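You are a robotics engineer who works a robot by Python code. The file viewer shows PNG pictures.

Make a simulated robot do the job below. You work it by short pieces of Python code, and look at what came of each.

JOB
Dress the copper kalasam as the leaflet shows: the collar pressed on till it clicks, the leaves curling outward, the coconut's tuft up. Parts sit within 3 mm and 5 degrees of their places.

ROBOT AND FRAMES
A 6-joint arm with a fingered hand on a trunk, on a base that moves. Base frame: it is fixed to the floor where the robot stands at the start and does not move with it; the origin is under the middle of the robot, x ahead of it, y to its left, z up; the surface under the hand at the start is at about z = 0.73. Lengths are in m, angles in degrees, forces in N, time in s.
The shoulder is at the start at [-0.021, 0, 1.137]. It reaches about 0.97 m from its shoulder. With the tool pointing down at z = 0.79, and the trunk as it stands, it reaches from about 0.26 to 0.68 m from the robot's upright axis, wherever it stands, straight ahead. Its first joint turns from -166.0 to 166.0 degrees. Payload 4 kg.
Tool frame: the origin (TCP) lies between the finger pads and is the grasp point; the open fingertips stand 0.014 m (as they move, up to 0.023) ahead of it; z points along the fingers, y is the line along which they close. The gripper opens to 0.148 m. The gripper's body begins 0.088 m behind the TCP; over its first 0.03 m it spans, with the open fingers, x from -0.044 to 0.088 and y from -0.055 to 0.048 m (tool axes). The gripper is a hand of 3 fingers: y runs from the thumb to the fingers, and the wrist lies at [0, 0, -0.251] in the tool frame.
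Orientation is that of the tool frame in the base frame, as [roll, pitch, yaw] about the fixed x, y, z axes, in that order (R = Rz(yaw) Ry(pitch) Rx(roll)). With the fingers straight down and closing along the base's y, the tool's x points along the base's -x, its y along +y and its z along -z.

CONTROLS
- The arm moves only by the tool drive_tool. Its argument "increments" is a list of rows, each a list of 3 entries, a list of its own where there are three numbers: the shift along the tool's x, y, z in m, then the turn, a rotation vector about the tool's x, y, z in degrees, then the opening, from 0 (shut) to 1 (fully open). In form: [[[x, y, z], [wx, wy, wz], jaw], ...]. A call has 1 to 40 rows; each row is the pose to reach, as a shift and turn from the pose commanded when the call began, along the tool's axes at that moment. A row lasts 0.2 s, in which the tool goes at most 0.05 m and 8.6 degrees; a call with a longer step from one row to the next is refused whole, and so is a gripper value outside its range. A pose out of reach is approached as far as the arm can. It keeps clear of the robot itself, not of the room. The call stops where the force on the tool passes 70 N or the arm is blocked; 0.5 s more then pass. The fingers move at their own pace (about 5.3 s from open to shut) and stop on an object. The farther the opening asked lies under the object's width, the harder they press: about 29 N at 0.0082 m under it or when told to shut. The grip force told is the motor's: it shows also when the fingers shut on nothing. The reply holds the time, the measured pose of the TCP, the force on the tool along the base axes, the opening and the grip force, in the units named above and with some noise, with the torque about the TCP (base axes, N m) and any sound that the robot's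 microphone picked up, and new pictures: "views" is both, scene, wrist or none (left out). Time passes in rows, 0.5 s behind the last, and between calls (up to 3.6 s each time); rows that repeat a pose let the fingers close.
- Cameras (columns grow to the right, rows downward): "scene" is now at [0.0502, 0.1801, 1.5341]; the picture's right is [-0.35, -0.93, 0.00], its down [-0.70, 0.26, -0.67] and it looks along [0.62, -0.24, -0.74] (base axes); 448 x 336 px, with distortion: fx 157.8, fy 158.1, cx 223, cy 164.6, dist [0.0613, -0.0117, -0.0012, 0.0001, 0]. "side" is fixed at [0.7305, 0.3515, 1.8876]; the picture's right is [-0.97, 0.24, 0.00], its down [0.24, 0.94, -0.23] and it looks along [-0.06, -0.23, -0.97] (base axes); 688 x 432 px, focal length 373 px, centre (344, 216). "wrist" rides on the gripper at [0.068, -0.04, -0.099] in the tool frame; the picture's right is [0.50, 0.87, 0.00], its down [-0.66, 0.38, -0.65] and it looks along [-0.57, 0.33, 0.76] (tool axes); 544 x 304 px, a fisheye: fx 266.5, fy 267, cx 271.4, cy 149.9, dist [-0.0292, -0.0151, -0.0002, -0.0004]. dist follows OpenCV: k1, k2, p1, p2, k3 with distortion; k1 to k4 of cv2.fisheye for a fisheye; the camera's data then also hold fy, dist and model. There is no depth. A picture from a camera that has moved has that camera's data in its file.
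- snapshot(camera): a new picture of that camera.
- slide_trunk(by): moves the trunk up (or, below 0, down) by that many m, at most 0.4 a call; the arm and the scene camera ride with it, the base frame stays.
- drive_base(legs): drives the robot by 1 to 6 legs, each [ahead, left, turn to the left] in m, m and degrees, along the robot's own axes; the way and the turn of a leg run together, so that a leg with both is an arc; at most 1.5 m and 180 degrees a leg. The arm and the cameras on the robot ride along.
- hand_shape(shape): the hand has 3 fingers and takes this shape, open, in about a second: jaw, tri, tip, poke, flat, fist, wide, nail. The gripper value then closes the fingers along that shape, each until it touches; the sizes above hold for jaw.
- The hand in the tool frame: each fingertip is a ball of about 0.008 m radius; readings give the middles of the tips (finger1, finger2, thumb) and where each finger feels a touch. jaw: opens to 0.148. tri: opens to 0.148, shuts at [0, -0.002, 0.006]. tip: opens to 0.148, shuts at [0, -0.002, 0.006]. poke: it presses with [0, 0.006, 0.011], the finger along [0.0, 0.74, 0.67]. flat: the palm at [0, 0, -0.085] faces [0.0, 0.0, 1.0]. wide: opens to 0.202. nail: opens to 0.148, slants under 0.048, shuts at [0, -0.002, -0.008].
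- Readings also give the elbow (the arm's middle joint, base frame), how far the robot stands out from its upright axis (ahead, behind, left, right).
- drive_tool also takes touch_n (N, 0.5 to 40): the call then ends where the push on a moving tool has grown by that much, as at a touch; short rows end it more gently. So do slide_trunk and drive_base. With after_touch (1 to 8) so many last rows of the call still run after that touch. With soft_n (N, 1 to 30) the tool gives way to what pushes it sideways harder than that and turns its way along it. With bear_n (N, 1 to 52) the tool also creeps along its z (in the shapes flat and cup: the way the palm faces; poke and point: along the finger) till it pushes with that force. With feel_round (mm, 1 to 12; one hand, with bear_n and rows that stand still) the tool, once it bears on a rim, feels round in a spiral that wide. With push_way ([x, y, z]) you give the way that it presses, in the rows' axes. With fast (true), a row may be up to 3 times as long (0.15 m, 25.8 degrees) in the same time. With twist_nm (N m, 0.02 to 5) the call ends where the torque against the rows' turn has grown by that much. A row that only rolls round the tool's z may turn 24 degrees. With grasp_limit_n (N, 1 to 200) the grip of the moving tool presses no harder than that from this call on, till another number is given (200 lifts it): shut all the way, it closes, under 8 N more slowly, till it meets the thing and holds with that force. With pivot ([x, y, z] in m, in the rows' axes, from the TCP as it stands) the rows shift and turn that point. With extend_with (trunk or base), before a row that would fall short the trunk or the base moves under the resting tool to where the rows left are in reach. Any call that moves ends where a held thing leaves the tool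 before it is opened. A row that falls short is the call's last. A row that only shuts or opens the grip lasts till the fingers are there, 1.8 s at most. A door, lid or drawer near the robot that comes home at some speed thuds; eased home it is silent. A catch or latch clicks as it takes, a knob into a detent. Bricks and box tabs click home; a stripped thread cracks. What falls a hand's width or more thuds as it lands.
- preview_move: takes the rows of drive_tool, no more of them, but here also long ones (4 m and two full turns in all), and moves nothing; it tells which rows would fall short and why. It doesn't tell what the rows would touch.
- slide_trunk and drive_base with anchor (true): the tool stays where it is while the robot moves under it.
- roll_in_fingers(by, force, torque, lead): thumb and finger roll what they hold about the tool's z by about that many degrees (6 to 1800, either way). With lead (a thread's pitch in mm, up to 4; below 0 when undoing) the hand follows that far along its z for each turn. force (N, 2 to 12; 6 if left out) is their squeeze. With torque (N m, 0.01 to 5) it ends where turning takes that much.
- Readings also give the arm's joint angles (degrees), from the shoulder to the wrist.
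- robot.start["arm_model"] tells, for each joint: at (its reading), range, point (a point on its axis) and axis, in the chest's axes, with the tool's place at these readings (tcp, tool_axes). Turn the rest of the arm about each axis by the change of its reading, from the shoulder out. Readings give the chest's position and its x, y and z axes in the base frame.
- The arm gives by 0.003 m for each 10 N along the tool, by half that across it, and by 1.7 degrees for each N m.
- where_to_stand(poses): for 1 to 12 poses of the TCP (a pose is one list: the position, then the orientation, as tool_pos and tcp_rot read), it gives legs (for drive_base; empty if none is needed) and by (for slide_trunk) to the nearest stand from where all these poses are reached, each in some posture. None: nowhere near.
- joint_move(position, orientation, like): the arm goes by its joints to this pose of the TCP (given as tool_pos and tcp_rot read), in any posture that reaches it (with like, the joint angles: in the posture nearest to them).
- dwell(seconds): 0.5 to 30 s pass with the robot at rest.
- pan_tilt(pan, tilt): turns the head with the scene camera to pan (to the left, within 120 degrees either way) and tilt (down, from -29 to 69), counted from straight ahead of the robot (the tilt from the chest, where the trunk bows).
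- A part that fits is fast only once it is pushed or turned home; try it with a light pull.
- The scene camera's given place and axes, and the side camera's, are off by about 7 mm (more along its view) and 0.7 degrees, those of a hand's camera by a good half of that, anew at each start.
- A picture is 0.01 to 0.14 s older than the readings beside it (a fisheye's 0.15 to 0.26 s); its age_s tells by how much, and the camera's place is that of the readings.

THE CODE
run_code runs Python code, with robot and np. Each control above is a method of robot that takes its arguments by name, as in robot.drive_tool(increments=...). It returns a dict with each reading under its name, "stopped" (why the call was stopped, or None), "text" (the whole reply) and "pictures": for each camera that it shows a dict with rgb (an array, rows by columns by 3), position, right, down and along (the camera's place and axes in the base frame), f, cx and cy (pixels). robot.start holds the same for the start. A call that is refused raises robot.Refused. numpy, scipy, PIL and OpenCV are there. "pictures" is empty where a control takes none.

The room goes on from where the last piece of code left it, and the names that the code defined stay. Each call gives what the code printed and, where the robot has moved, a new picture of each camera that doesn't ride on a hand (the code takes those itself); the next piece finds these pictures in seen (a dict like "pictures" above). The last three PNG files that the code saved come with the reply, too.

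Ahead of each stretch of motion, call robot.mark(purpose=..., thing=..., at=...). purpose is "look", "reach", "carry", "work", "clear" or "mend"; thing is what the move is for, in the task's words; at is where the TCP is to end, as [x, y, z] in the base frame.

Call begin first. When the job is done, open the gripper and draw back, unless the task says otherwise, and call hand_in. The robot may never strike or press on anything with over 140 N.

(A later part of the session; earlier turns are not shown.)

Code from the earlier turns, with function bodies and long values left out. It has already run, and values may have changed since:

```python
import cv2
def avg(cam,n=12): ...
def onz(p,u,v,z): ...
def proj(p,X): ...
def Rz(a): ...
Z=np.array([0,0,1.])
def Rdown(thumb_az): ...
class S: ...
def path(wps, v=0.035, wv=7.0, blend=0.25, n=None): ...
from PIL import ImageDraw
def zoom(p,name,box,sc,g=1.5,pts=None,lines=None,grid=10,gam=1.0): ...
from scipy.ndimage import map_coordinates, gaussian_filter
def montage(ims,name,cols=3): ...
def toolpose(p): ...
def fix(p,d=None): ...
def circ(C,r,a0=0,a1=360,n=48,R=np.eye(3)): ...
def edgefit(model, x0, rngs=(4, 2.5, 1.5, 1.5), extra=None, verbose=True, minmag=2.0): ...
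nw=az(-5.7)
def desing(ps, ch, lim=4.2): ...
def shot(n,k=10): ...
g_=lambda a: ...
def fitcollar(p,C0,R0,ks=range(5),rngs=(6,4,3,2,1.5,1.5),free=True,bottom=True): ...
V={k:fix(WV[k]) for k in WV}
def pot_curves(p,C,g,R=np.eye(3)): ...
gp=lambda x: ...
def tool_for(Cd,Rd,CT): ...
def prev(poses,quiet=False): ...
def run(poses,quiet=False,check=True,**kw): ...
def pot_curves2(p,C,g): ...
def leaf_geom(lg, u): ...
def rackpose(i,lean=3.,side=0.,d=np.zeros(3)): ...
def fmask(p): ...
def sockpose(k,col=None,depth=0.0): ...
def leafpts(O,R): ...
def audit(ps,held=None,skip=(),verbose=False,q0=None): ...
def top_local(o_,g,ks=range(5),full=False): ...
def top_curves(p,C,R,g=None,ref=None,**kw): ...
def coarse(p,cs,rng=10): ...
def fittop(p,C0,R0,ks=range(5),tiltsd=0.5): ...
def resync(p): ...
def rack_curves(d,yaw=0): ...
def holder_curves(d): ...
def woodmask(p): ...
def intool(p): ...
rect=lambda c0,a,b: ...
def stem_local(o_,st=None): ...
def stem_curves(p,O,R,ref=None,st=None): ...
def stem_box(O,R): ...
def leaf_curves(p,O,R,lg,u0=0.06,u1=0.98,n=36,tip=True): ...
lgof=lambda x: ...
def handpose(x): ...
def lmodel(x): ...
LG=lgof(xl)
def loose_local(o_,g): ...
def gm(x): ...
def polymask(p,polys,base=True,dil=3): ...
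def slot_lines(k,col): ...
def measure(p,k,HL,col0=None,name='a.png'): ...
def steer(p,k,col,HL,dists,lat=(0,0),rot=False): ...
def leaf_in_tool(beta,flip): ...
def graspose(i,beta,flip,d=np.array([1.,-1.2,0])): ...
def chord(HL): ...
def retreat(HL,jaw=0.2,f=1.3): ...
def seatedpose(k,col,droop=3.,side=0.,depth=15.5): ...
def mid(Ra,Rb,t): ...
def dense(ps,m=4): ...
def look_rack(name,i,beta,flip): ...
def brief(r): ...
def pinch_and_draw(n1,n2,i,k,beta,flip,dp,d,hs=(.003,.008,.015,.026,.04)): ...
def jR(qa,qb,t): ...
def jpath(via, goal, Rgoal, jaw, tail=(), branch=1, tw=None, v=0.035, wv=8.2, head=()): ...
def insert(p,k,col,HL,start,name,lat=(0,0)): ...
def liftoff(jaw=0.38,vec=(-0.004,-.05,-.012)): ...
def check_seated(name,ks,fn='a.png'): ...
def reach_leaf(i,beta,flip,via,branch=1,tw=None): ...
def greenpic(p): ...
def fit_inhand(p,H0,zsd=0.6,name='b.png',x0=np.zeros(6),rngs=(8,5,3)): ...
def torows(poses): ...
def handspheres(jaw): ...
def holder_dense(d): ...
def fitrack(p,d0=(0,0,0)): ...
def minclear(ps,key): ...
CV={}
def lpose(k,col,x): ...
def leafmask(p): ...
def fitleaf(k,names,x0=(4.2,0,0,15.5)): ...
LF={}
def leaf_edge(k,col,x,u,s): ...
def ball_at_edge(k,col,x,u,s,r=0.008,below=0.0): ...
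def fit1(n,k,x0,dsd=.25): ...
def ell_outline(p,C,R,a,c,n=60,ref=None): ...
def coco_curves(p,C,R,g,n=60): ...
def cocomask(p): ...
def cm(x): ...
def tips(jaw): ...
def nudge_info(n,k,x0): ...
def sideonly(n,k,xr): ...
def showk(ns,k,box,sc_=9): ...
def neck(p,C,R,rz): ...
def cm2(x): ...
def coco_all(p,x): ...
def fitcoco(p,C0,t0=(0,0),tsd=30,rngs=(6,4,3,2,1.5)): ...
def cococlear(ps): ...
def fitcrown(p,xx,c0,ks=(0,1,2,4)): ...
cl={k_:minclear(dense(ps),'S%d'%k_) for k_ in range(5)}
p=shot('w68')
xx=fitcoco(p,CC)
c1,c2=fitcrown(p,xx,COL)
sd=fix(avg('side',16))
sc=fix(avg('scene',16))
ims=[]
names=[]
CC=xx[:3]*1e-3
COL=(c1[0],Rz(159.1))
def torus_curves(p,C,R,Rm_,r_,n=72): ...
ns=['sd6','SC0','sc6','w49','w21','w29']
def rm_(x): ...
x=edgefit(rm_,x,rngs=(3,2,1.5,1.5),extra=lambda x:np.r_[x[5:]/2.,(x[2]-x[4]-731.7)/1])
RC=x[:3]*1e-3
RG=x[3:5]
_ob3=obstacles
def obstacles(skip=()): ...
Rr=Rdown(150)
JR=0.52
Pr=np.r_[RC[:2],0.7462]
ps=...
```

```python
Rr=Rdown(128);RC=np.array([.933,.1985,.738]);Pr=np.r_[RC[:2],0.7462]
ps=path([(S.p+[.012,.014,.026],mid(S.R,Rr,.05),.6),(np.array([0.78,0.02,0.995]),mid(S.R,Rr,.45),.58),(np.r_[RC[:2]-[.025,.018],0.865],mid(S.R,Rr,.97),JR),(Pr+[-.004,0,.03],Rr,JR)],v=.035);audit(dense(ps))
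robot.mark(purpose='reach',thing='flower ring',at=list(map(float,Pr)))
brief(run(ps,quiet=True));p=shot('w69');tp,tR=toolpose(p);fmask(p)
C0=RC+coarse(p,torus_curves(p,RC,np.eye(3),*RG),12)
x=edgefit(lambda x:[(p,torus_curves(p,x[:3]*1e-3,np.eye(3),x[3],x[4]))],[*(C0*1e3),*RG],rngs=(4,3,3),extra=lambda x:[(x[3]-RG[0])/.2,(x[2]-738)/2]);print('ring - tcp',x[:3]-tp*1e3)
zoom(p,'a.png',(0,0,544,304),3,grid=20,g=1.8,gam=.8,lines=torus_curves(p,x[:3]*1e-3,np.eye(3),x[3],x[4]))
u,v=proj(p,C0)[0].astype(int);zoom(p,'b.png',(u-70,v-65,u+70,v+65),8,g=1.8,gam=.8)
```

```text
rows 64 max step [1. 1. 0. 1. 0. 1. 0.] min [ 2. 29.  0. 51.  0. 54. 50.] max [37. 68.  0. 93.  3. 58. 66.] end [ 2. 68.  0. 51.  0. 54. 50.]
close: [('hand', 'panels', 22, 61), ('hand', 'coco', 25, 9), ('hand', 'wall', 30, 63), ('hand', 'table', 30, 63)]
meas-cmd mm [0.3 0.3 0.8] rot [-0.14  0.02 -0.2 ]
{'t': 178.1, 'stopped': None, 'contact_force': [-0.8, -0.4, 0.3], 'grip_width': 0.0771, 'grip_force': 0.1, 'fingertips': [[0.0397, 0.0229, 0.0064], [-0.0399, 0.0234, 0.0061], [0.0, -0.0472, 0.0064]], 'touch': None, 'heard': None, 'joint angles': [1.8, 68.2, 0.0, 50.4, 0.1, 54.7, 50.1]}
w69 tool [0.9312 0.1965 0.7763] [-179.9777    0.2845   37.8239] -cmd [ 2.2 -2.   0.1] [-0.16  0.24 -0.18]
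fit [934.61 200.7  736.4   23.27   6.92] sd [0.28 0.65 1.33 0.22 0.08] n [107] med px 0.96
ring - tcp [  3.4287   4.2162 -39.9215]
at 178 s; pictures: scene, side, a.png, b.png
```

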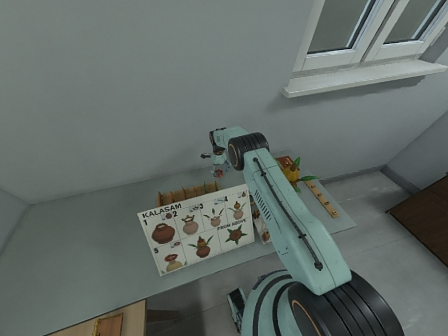

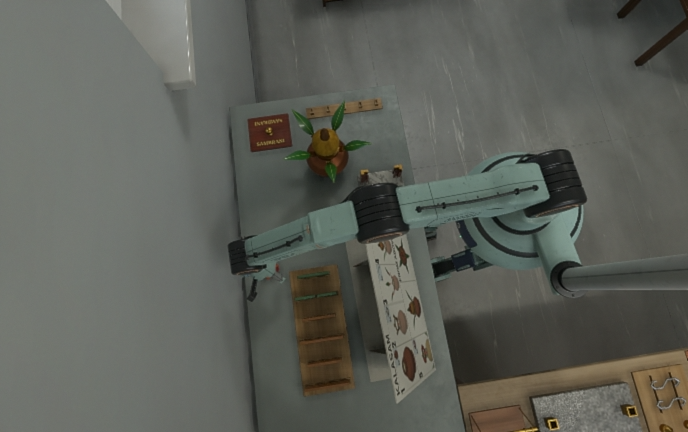

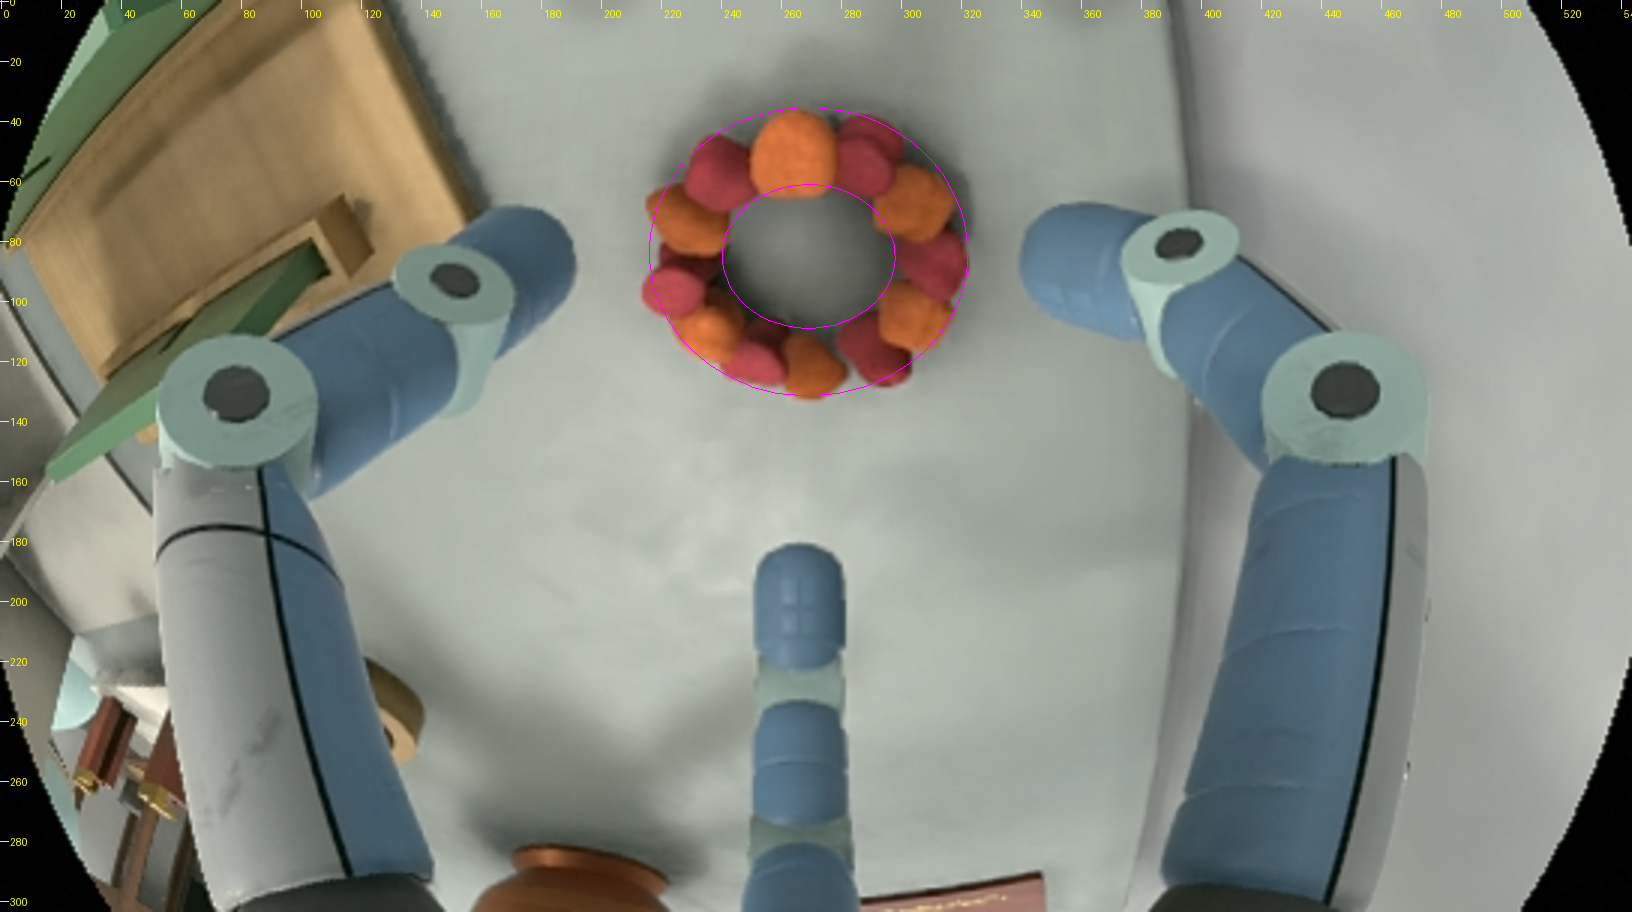

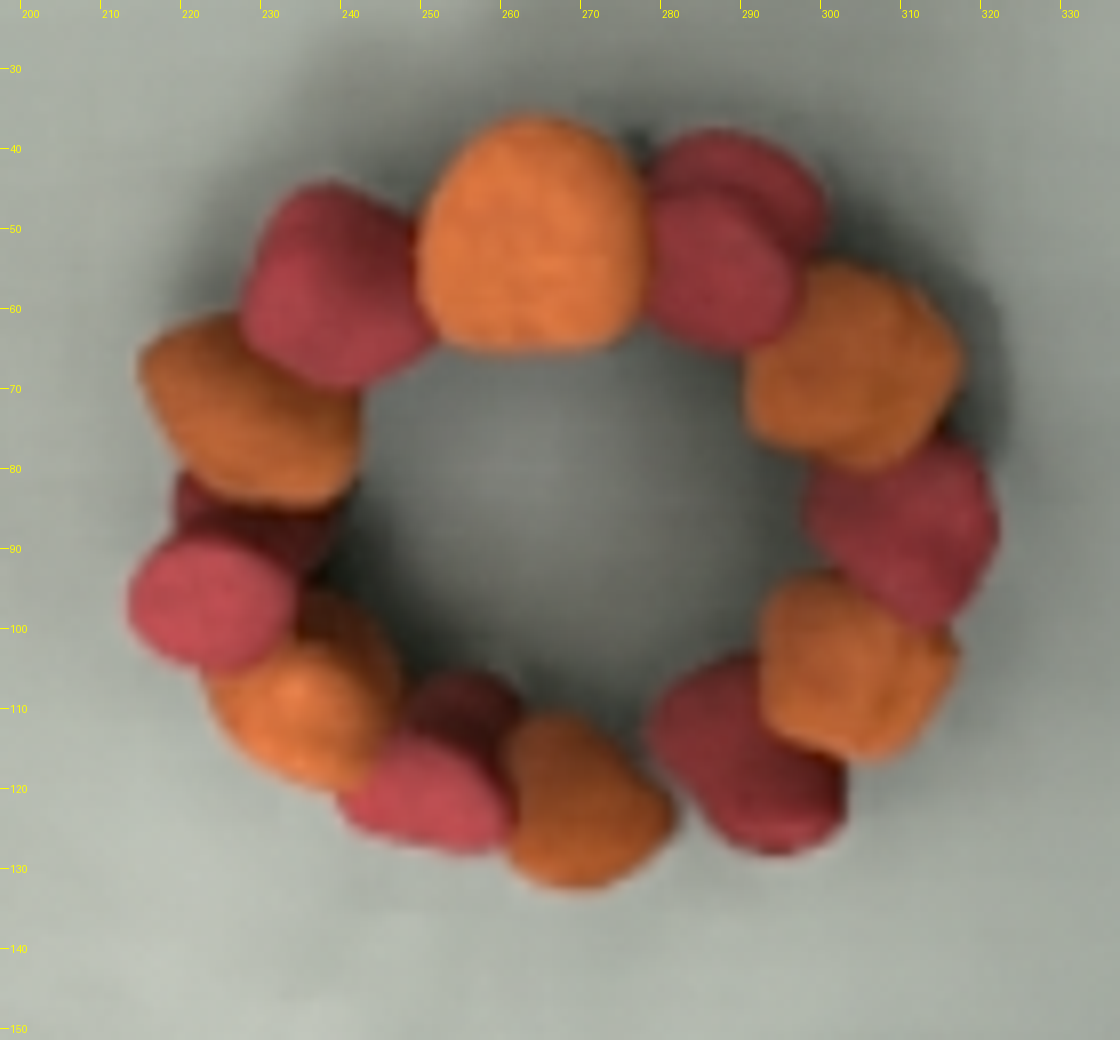

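```python
RG=x[3:5];dxy=np.r_[(x[:2]-tp[:2]*1e3)*[1,.9],0];Rk=S.R.copy()
ps=[(S.p+(dxy*min(1,h/14)-Z*h)*1e-3,S.R,JR-.03*min(1,h/20)) for h in(4,9,14,19,24,27.5,30,31.5,33,34.5,36,37.5)]
r=run(ps,quiet=True,touch_n=3);S.R=Rk;brief(r)
def fitring(p,C0):
    fmask(p);C0=C0+coarse(p,torus_curves(p,C0,np.eye(3),*RG),8)
    return edgefit(lambda x:[(p,torus_curves(p,x[:3]*1e-3,np.eye(3),*RG))],C0*1e3,rngs=(4,3,3))*1e-3
p=shot('w70');tp,tR=toolpose(p);C=fitring(p,x[:3]*1e-3);print('ring - tcp',(C-tp)*1e3)
zoom(p,'a.png',(0,0,544,304),3,grid=20,g=1.8,gam=.8,lines=torus_curves(p,C,np.eye(3),*RG))
```

```text
meas-cmd mm [ 2.1 -1.   6.9] rot [-0.16 -0.12 -0.2 ]
synced; stopped: stopped in row 10: the force on the tool changed by as much as was asked; the commanded pose now lies on the row's line, as far along as the tool got
{'t': 180.6, 'stopped': "stopped in row 10: the force on the tool changed by as much as was asked; the commanded pose now lies on the row's line, as far along as the tool got", 'contact_force': [0.5, 0.0, 0.6], 'grip_width': 0.0733, 'grip_force': 0.0, 'fingertips': [[0.0381, 0.0222, 0.0057], [-0.0385, 0.0236, 0.0067], [-0.0001, -0.0441, 0.0057]], 'touch': None, 'heard': None, 'joint angles': [1.5, 72.9, 0.0, 45.8, 0.1, 54.5, 50.4]}
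w70 tool [0.9356 0.201  0.7455] [179.9214   0.1579  37.8317] -cmd [ 1.1 -0.3 -0.1] [-0.16  0.08 -0.17]
fit [935.82 201.86 737.64] sd [0.1  0.17 0.25] n [101] med px 1.0
ring - tcp [ 0.2473  0.8843 -7.9075]
at 181 s; pictures: scene, side, a.png
```

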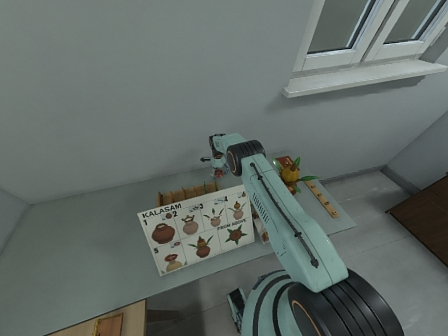

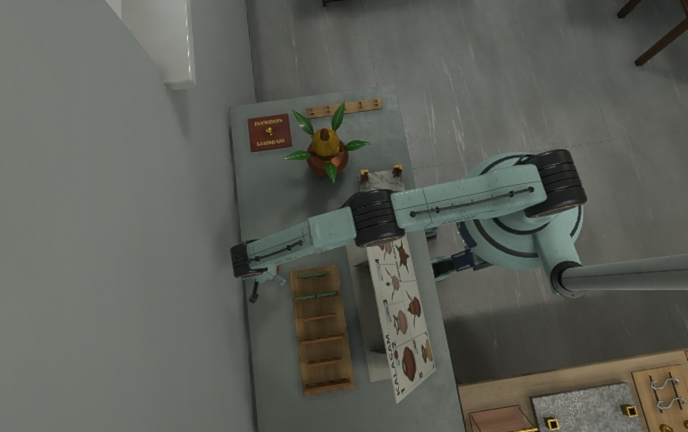

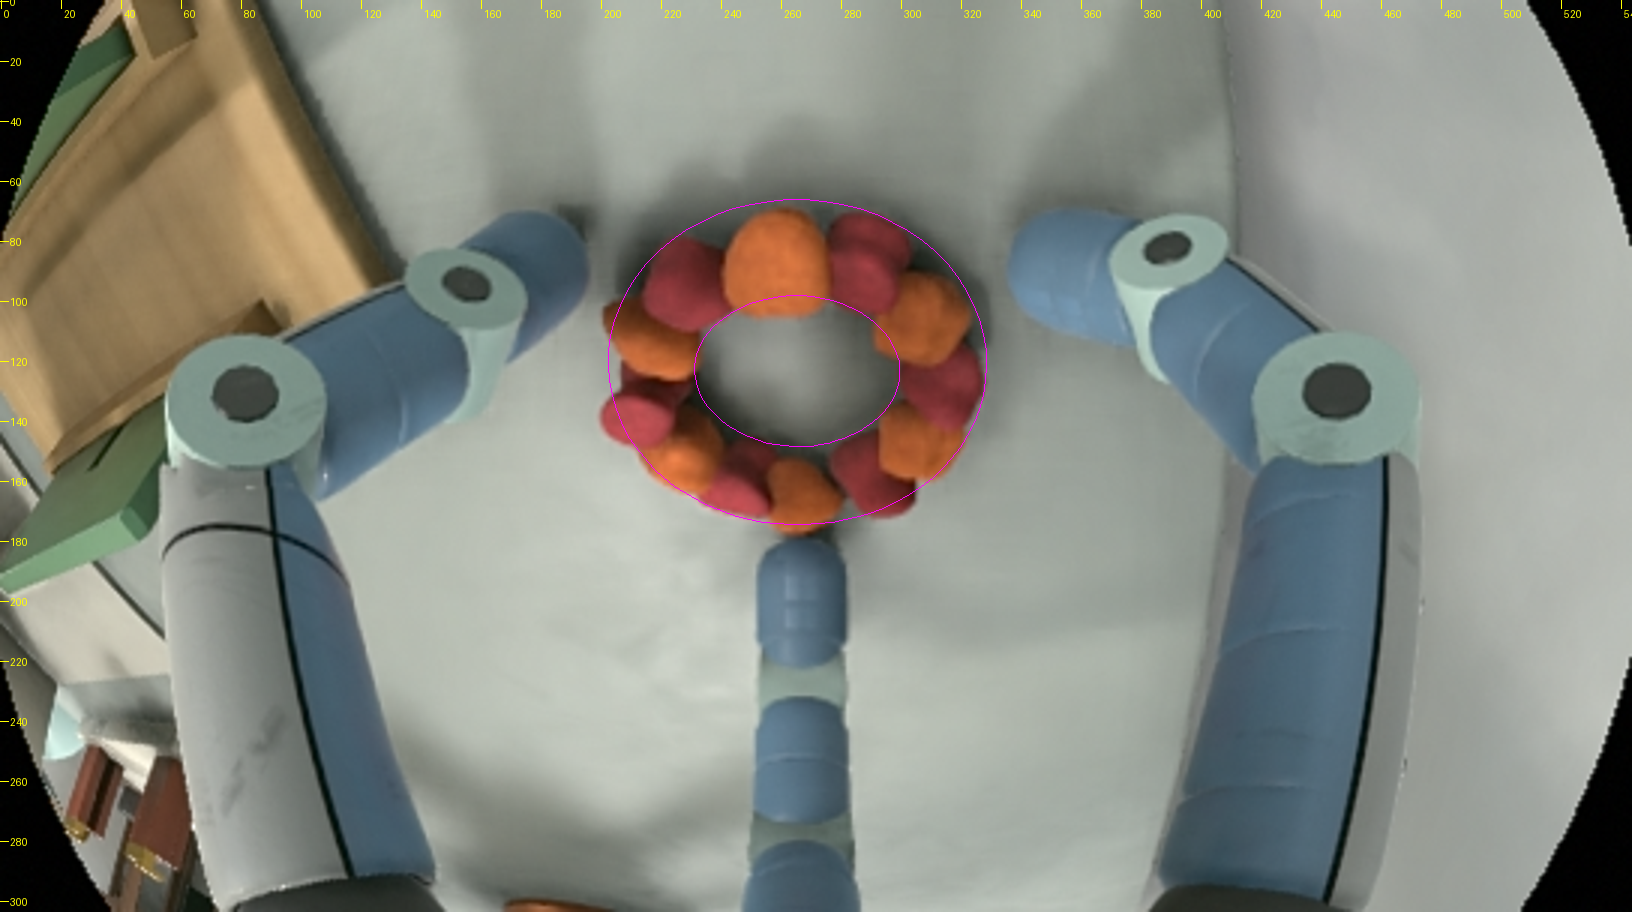

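```python
p1=S.p+Z*.0004
brief(run([(p1,S.R,0.47),(p1,S.R,0.0)],quiet=True,grasp_limit_n=10))
p=shot('w71');tp,tR=toolpose(p);C=fitring(p,C);HR=tR.T@(C-tp);print('ring in tool',HR*1e3);R71=tR
assert 0.045<S.r['grip_width']<0.066
robot.mark(purpose='carry',thing='flower ring',at=list(map(float,CC+Z*(.039+.008))))
brief(run([(S.p+Z*h+np.array([-.25,-.25,0])*max(h-.01,0),S.R,0.0) for h in(.003,.01,.022,.036)],quiet=True))
p=shot('w72');tp,tR=toolpose(p);C=fitring(p,tp+tR@HR);print('ring in tool',tR.T@(C-tp)*1e3)
q=dict(p);q['rgb']=np.clip(128+2*(p['rgb']-V['w71']['rgb']*np.median(p['rgb'][200:260,80:100]/V['w71']['rgb'][200:260,80:100])),0,255)
bx=(170,50,360,200);montage([zoom(V['w71'],None,bx,3,g=1.8),zoom(p,None,bx,3,g=1.8),zoom(q,None,bx,3,g=1)],'a.png',3)
```

```text
meas-cmd mm [-0.1  0.1 -0.4] rot [-0.14  0.02 -0.2 ]
{'t': 181.4, 'stopped': None, 'contact_force': [-0.8, 0.3, 0.5], 'grip_width': 0.0593, 'grip_force': 10.1, 'fingertips': [[0.0306, 0.0178, 0.0042], [-0.0309, 0.0177, 0.0047], [0.0002, -0.037, 0.0049]], 'touch': [[0.0269, 0.0148, 0.0061], [-0.0254, 0.0162, 0.006], [-0.0004, -0.0314, 0.0063]], 'heard': None, 'joint angles': [1.5, 72.9, 0.0, 45.8, 0.1, 54.6, 50.4]}
w71 tool [0.9355 0.201  0.7456] [179.9656   0.1744  37.8282] -cmd [ 1.  -0.3 -0.4] [-0.13  0.12 -0.17]
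fit [935.96 202.94 738.97] sd [0.1  0.18 0.29] n [91] med px 0.91
ring in tool [ 1.5657 -1.2335  6.6605]
meas-cmd mm [-1.3  0.3 -1.6] rot [-0.16 -0.12 -0.2 ]
{'t': 182.7, 'stopped': None, 'contact_force': [0.2, 1.3, -0.5], 'grip_width': 0.0593, 'grip_force': 9.9, 'fingertips': [[0.0306, 0.0178, 0.0042], [-0.0309, 0.0177, 0.0047], [0.0002, -0.037, 0.0049]], 'touch': [[0.0276, 0.0152, 0.0055], [-0.0257, 0.0159, 0.0054], [-0.0009, -0.0317, 0.0059]], 'heard': None, 'joint angles': [2.1, 67.1, 0.0, 52.0, 0.2, 54.1, 49.8]}
w72 tool [0.9283 0.1939 0.7813] [179.9256   0.2115  37.6829] -cmd [ 0.3 -0.9 -0.7] [-0.19  0.12 -0.32]
fit [928.51 194.9  774.82] sd [0.09 0.21 0.28] n [99] med px 1.26
ring in tool [ 0.7965 -0.6665  6.4787]
at 183 s; pictures: scene, side, a.png
```

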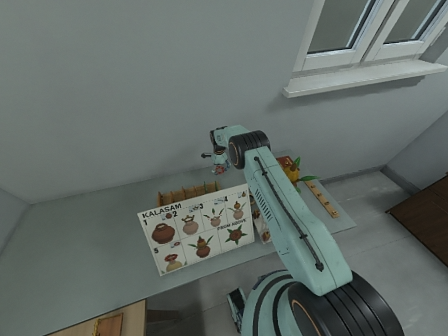

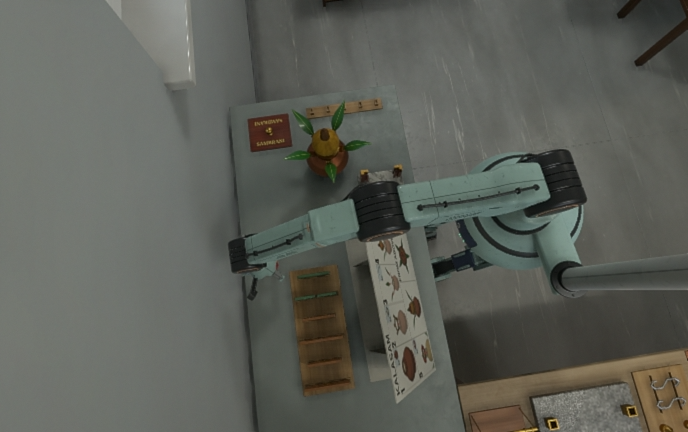

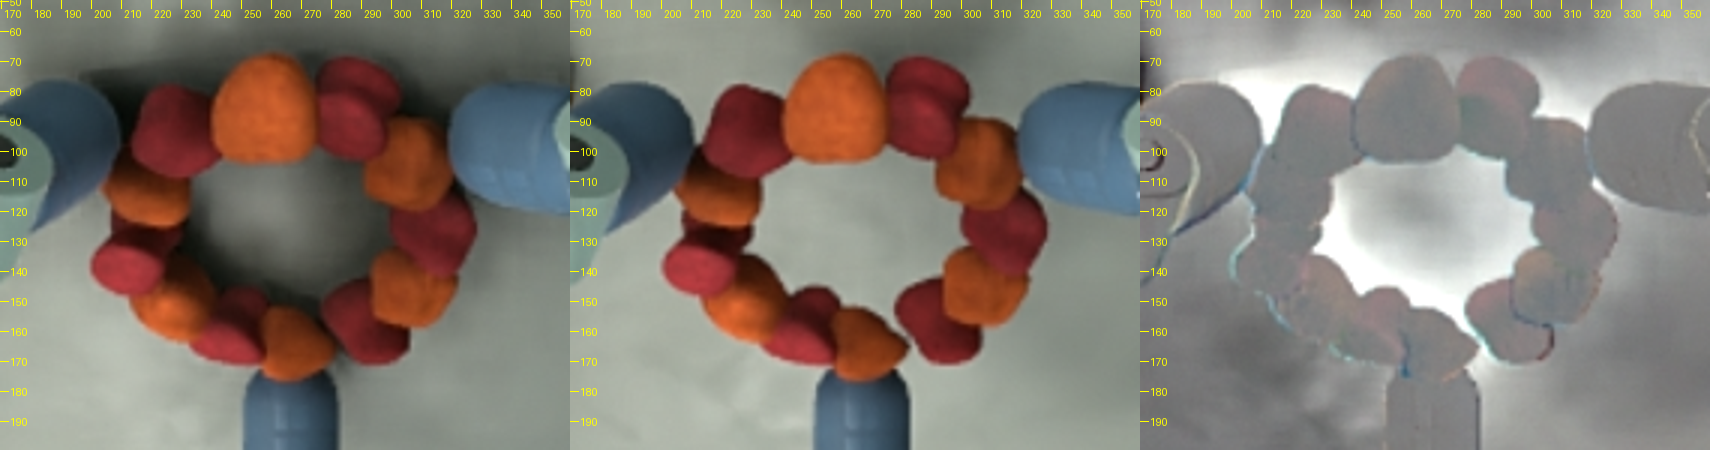

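```python
HR=np.array([.0003,-.0007,.007]);Rq=Rdown(111);Pq=CC+Z*0.098-Rq@HR
ps=path([(np.array([0.885,0.15,0.90]),mid(S.R,Rq,.2),0),(np.array([0.775,0.02,1.01]),mid(S.R,Rq,.7),0),(Pq+[.012,.014,.018],Rq,0),(Pq,Rq,0)],v=.033)
audit([(a,b,.4) for a,b,c in dense(ps)])
def ringclear(ps):
    O=obstacles();out={}
    for p_,R_,j in ps:
        C=circ(p_+R_@HR,.0235,0,360,24)
        for k_,o in O.items(): out[k_]=min(out.get(k_,9),(np.linalg.norm(o[:,:3]-C[:,None],axis=2)-o[:,3]-.0075).min())
    return {k_:round(v*1e3) for k_,v in out.items() if v<.06}
cl=ringclear(dense(ps));print(cl,len(ps));assert min(cl.values())>12
brief(run(ps,quiet=True));p=shot('w73');tp,tR=toolpose(p)
a=gaussian_filter(V['w72']['rgb'],(.7,.7,0));RM=(a[...,0]>a[...,1]*1.6)&(a[...,0]>a[...,2]*1.5);RM[:,:190]=0;RM[:,340:]=0;RM[190:]=0;RM[:55]=0;RM=cv2.dilate(RM.astype(np.uint8),np.ones((7,7),np.uint8))>0
def fitall(p,c0,ks=range(5)):
    tp,tR=toolpose(p);cocomask(p);p['raw']['mask']|=RM
    q=dict(p);q['raw']=dict(p['raw']);leafmask(q);mm=RM.astype(np.uint8)
    cs=coco_all(p,[*(c0*1e3),0,0])
    for P_ in(cs[0],np.vstack(cs[1:])): cv2.fillConvexPoly(mm,cv2.convexHull(proj(p,P_).round().astype(np.int32)),1)
    q['raw']['mask']=q['raw']['mask']|(cv2.dilate(mm,np.ones((7,7),np.uint8))>0)
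    cl=lambda x:(x[:3]*1e-3-Z*.0357,Rz(159.1+x[5]))
    mdl=lambda x:[(p,coco_all(p,x)),(q,sum([leaf_curves(q,*lpose(k_,cl(x),LF[k_]),LG,.1,.98,12) for k_ in ks],[]))]
    x=edgefit(mdl,[*(c0*1e3),0,0,0],rngs=(6,4,3,2,1.5),extra=lambda x:x[3:6]/[1,1,.3])
    print('ring - coco',(tp+tR@HR)*1e3-x[:3]);zoom(p,'a.png',(0,0,544,304),3,grid=20,g=1.8,gam=.8,lines=mdl(x)[0][1]+mdl(x)[1][1]);return x
xa=fitall(p,CC)
```

```text
rows 68 max step [1. 1. 0. 1. 0. 0. 1.] min [ 2. 26.  0. 52.  0. 52. 28.] max [38. 67.  0. 96.  5. 56. 50.] end [38. 27.  0. 96.  5. 52. 28.]
close: [('hand', 'panels', 24, 0), ('hand', 'coco', 26, 61), ('hand', 'wall', 35, 0), ('hand', 'table', 39, 0)]
{'coco': 19, 'panels': 39} 17
meas-cmd mm [-0.4 -0.1 -0.6] rot [ 0.13 -0.06 -0.2 ]
{'t': 186.6, 'stopped': None, 'contact_force': [0.4, -0.3, 0.0], 'grip_width': 0.0597, 'grip_force': 9.8, 'fingertips': [[0.0306, 0.0178, 0.0042], [-0.0309, 0.0177, 0.0047], [0.0002, -0.037, 0.0049]], 'touch': [[0.0274, 0.0156, 0.0065], [-0.0268, 0.016, 0.0055], [-0.0016, -0.0319, 0.006]], 'heard': None, 'joint angles': [38.2, 26.7, 0.0, 96.2, 5.4, 51.8, 27.6]}
w73 tool [ 0.6764 -0.0969  0.9984] [-179.9926    0.1106   20.7793] -cmd [ 0.  -0.1 -0.6] [-0.03  0.11 -0.22]
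fit [677.13 -96.73 893.    -0.23   0.02  -0.05] sd [0.07 0.08 0.32 0.15 0.16 0.09] n [110, 22] med px 0.14
ring - coco [-0.734   0.6332 98.4297]
at 187 s; pictures: scene, side, a.png
```

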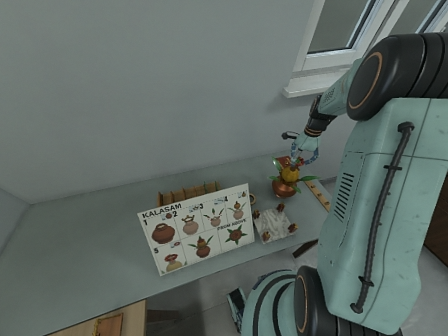

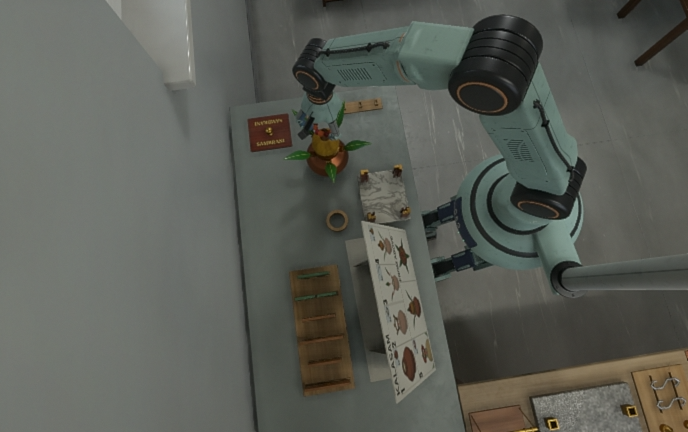

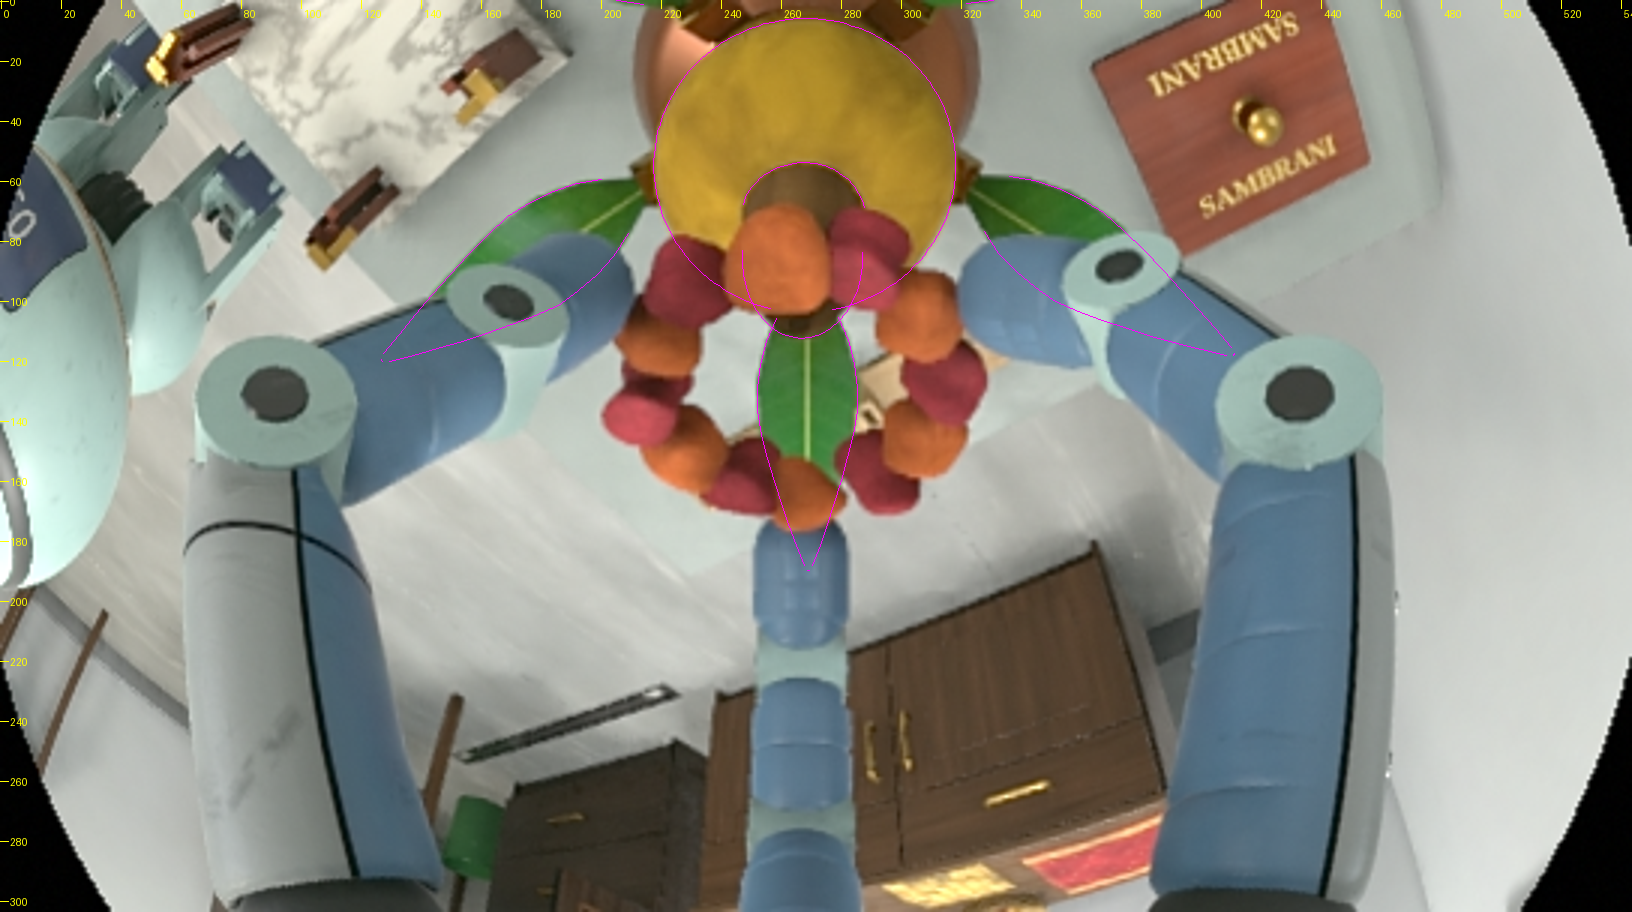

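```python
Rk=S.R.copy();ps=[(S.p+np.array([.73*min(1,h/10),-.63*min(1,h/10),-h])*1e-3,S.R,0.0) for h in(4,10,16,22,28,34,40,45,49,51)]
r=run(ps,quiet=True,touch_n=3);S.R=Rk;brief(r)
p=shot('w74');xa=fitall(p,xa[:3]*1e-3)
```

```text
meas-cmd mm [-1.3 -0.   0.4] rot [ 0.09  0.04 -0.2 ]
{'t': 189.1, 'stopped': None, 'contact_force': [-0.2, -1.0, 0.7], 'grip_width': 0.0597, 'grip_force': 9.6, 'fingertips': [[0.0306, 0.0178, 0.0042], [-0.0309, 0.0177, 0.0047], [0.0002, -0.037, 0.0049]], 'touch': [[0.0271, 0.0147, 0.0057], [-0.026, 0.0161, 0.0064], [-0.0007, -0.0321, 0.0056]], 'heard': None, 'joint angles': [37.7, 31.3, 0.0, 97.8, 5.8, 45.7, 27.4]}
w74 tool [ 0.678  -0.0968  0.9481] [179.984    0.0725  20.8412] -cmd [1.  0.6 0.1] [-0.04  0.06 -0.16]
fit [677.9  -96.2  891.64   0.14  -0.4    0.09] sd [0.11 0.08 0.48 0.76 0.7  0.1 ] n [49, 11] med px 0.15
ring - coco [ 0.15    0.1365 49.4619]
at 189 s; pictures: scene, side, a.png
```

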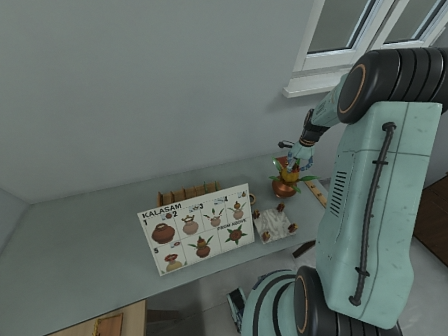

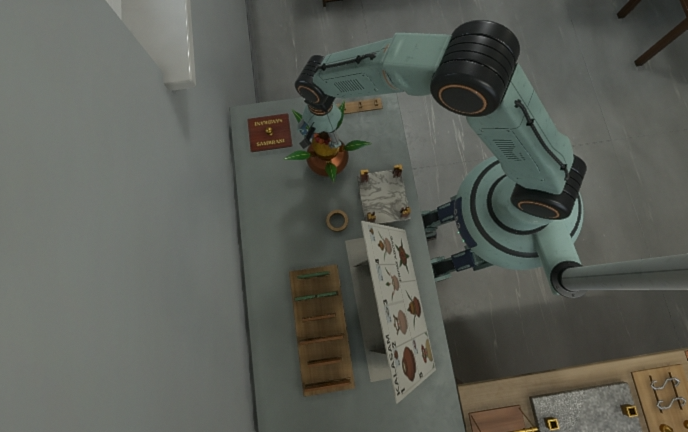

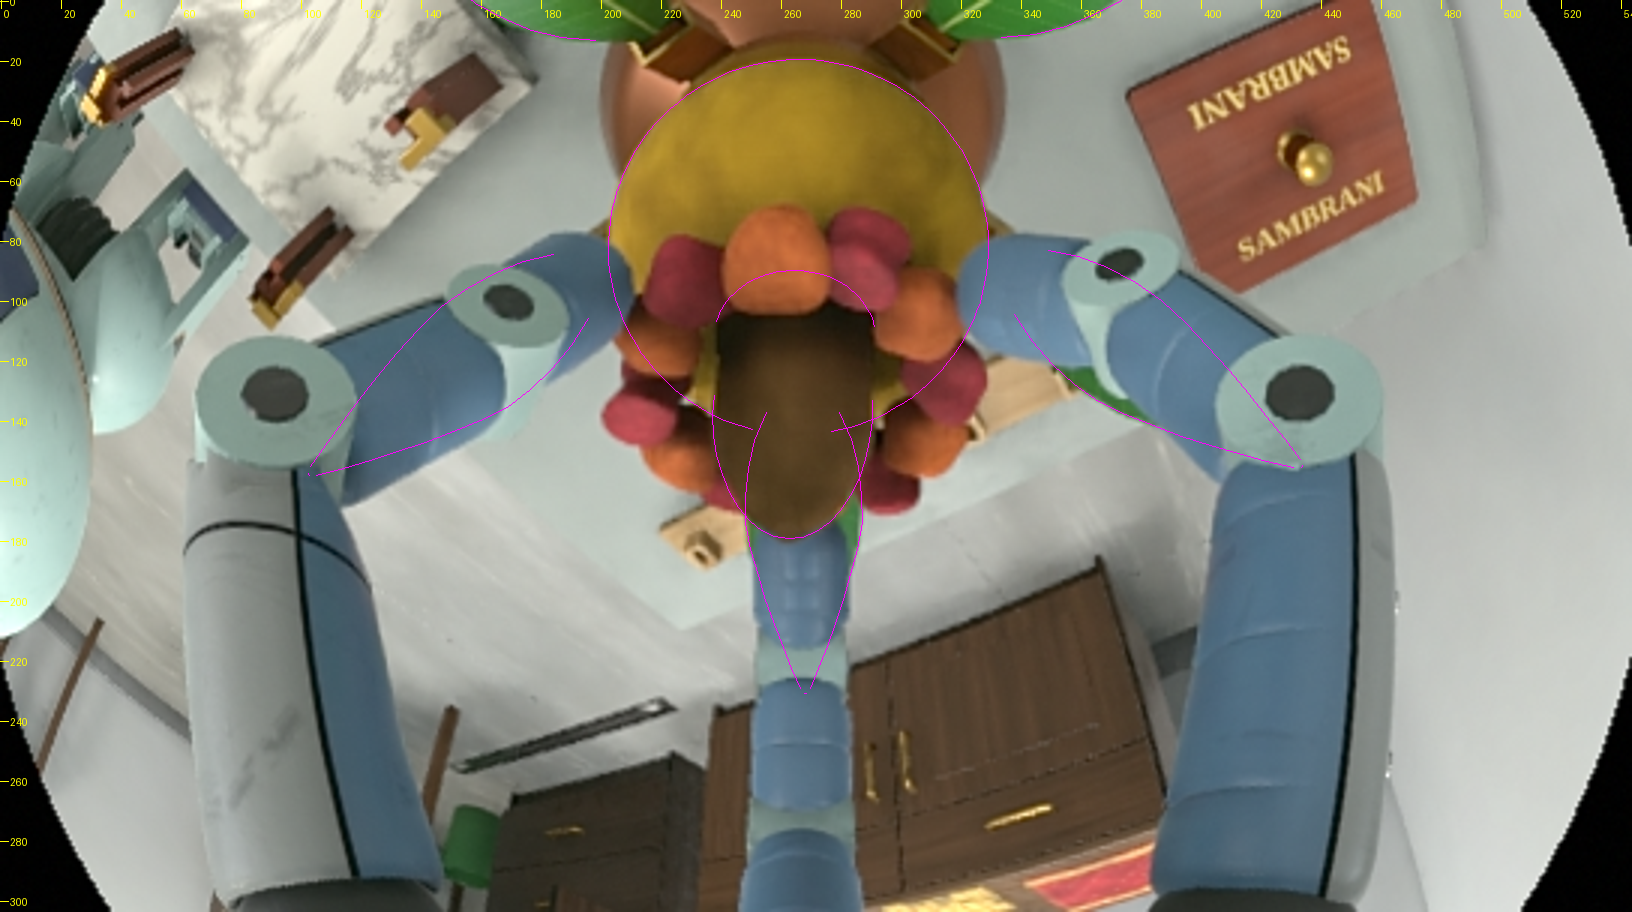

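```python
Rk=S.R.copy();ps=[(S.p+np.array([-.1,-.1,-h])*1e-3,S.R,0.0) for h in(2,4,5.5,7,8,9,10,11,12,13,14,15)]
r=run(ps,quiet=True,touch_n=2.5);S.R=Rk;brief(r)
p=shot('w75');xa=fitall(p,xa[:3]*1e-3)
```

```text
meas-cmd mm [-1.7  0.3  7.7] rot [ 0.13 -0.06 -0.2 ]
synced; stopped: stopped in row 7: the force on the tool changed by as much as was asked; the commanded pose now lies on the row's line, as far along as the tool got
{'t': 191.0, 'stopped': "stopped in row 7: the force on the tool changed by as much as was asked; the commanded pose now lies on the row's line, as far along as the tool got", 'contact_force': [-0.3, 0.4, 1.4], 'grip_width': 0.0597, 'grip_force': 10.1, 'fingertips': [[0.0306, 0.0178, 0.0042], [-0.0309, 0.0177, 0.0047], [0.0002, -0.037, 0.0049]], 'touch': [[0.0267, 0.0157, 0.0059], [-0.025, 0.0158, 0.0065], [-0.0012, -0.0316, 0.0065]], 'heard': None, 'joint angles': [37.7, 31.8, 0.0, 98.1, 6.0, 44.7, 27.2]}
w75 tool [ 0.6755 -0.0969  0.9422] [179.9459   0.1966  20.81  ] -cmd [0.2 0.3 1.5] [-0.12  0.16 -0.19]
fit [676.41 -96.   894.67   0.59   0.08   0.15] sd [0.12 0.1  0.49 1.32 0.51 0.08] n [47, 15] med px 0.2
ring - coco [-0.8866 -0.1836 40.497 ]
at 191 s; pictures: scene, side, a.png
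```

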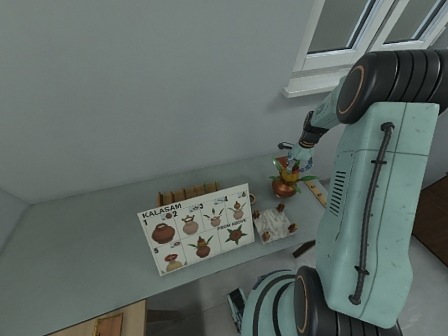

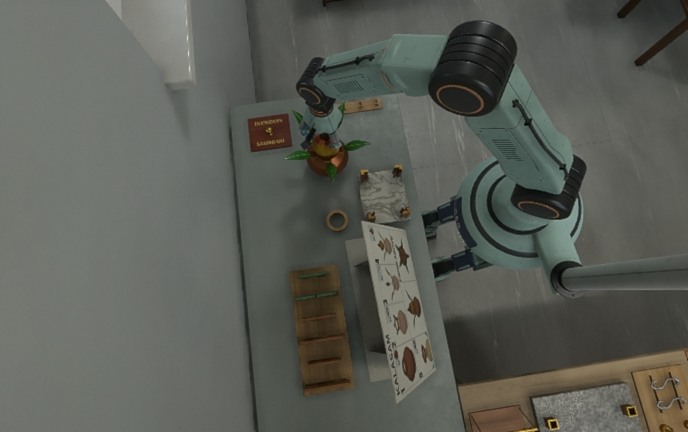

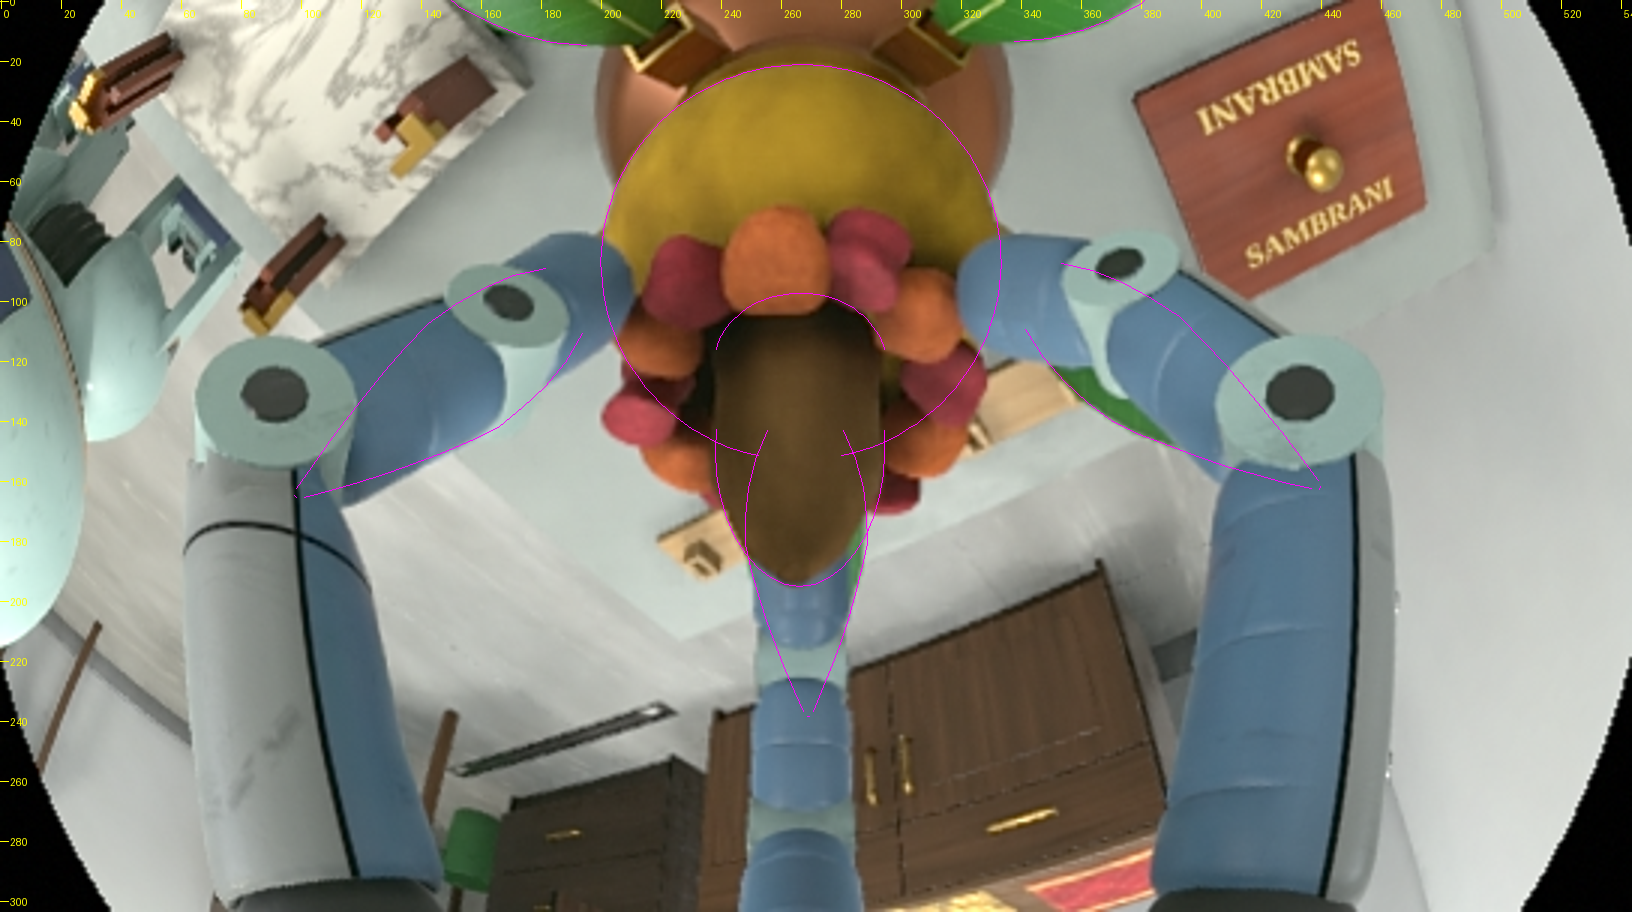

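```python
resync(p);S.p=S.p-Z*.0003
PF=np.array([0.70,0.06,1.07])
robot.mark(purpose='clear',thing='flower ring',at=list(map(float,PF)))
brief(run([(S.p.copy(),S.R,0.46),(S.p.copy(),S.R,0.54)],quiet=True))
p=shot('w76');xa=fitall(p,xa[:3]*1e-3)
q=dict(p);q['rgb']=np.clip(128+2*(p['rgb']-V['w75']['rgb']*np.median(p['rgb'][25:55,240:290]/V['w75']['rgb'][25:55,240:290])),0,255)
bx=(170,10,360,210);montage([zoom(V['w75'],None,bx,3,g=1.8),zoom(p,None,bx,3,g=1.8),zoom(q,None,bx,3,g=1)],'b.png',3)
```

```text
meas-cmd mm [-0.2 -0.4 -1.6] rot [ 0.21 -0.13 -0.01]
{'t': 192.3, 'stopped': None, 'contact_force': [0.0, -0.7, 0.0], 'grip_width': 0.079, 'grip_force': 0.1, 'fingertips': [[0.0406, 0.0244, 0.0049], [-0.0412, 0.0232, 0.0047], [0.0001, -0.0474, 0.0054]], 'touch': None, 'heard': None, 'joint angles': [37.7, 31.9, 0.0, 98.1, 5.9, 44.7, 27.2]}
w76 tool [ 0.6755 -0.0971  0.9418] [179.95     0.2668  20.8167] -cmd [-0.  -0.1 -0.1] [-0.02  0.07  0.01]
fit [676.38 -96.22 894.02   0.97  -0.17   0.02] sd [0.06 0.07 0.22 0.25 0.18 0.07] n [63, 28] med px 0.16
ring - coco [-0.8713 -0.1065 40.7318]
at 192 s; pictures: scene, side, a.png, b.png
```

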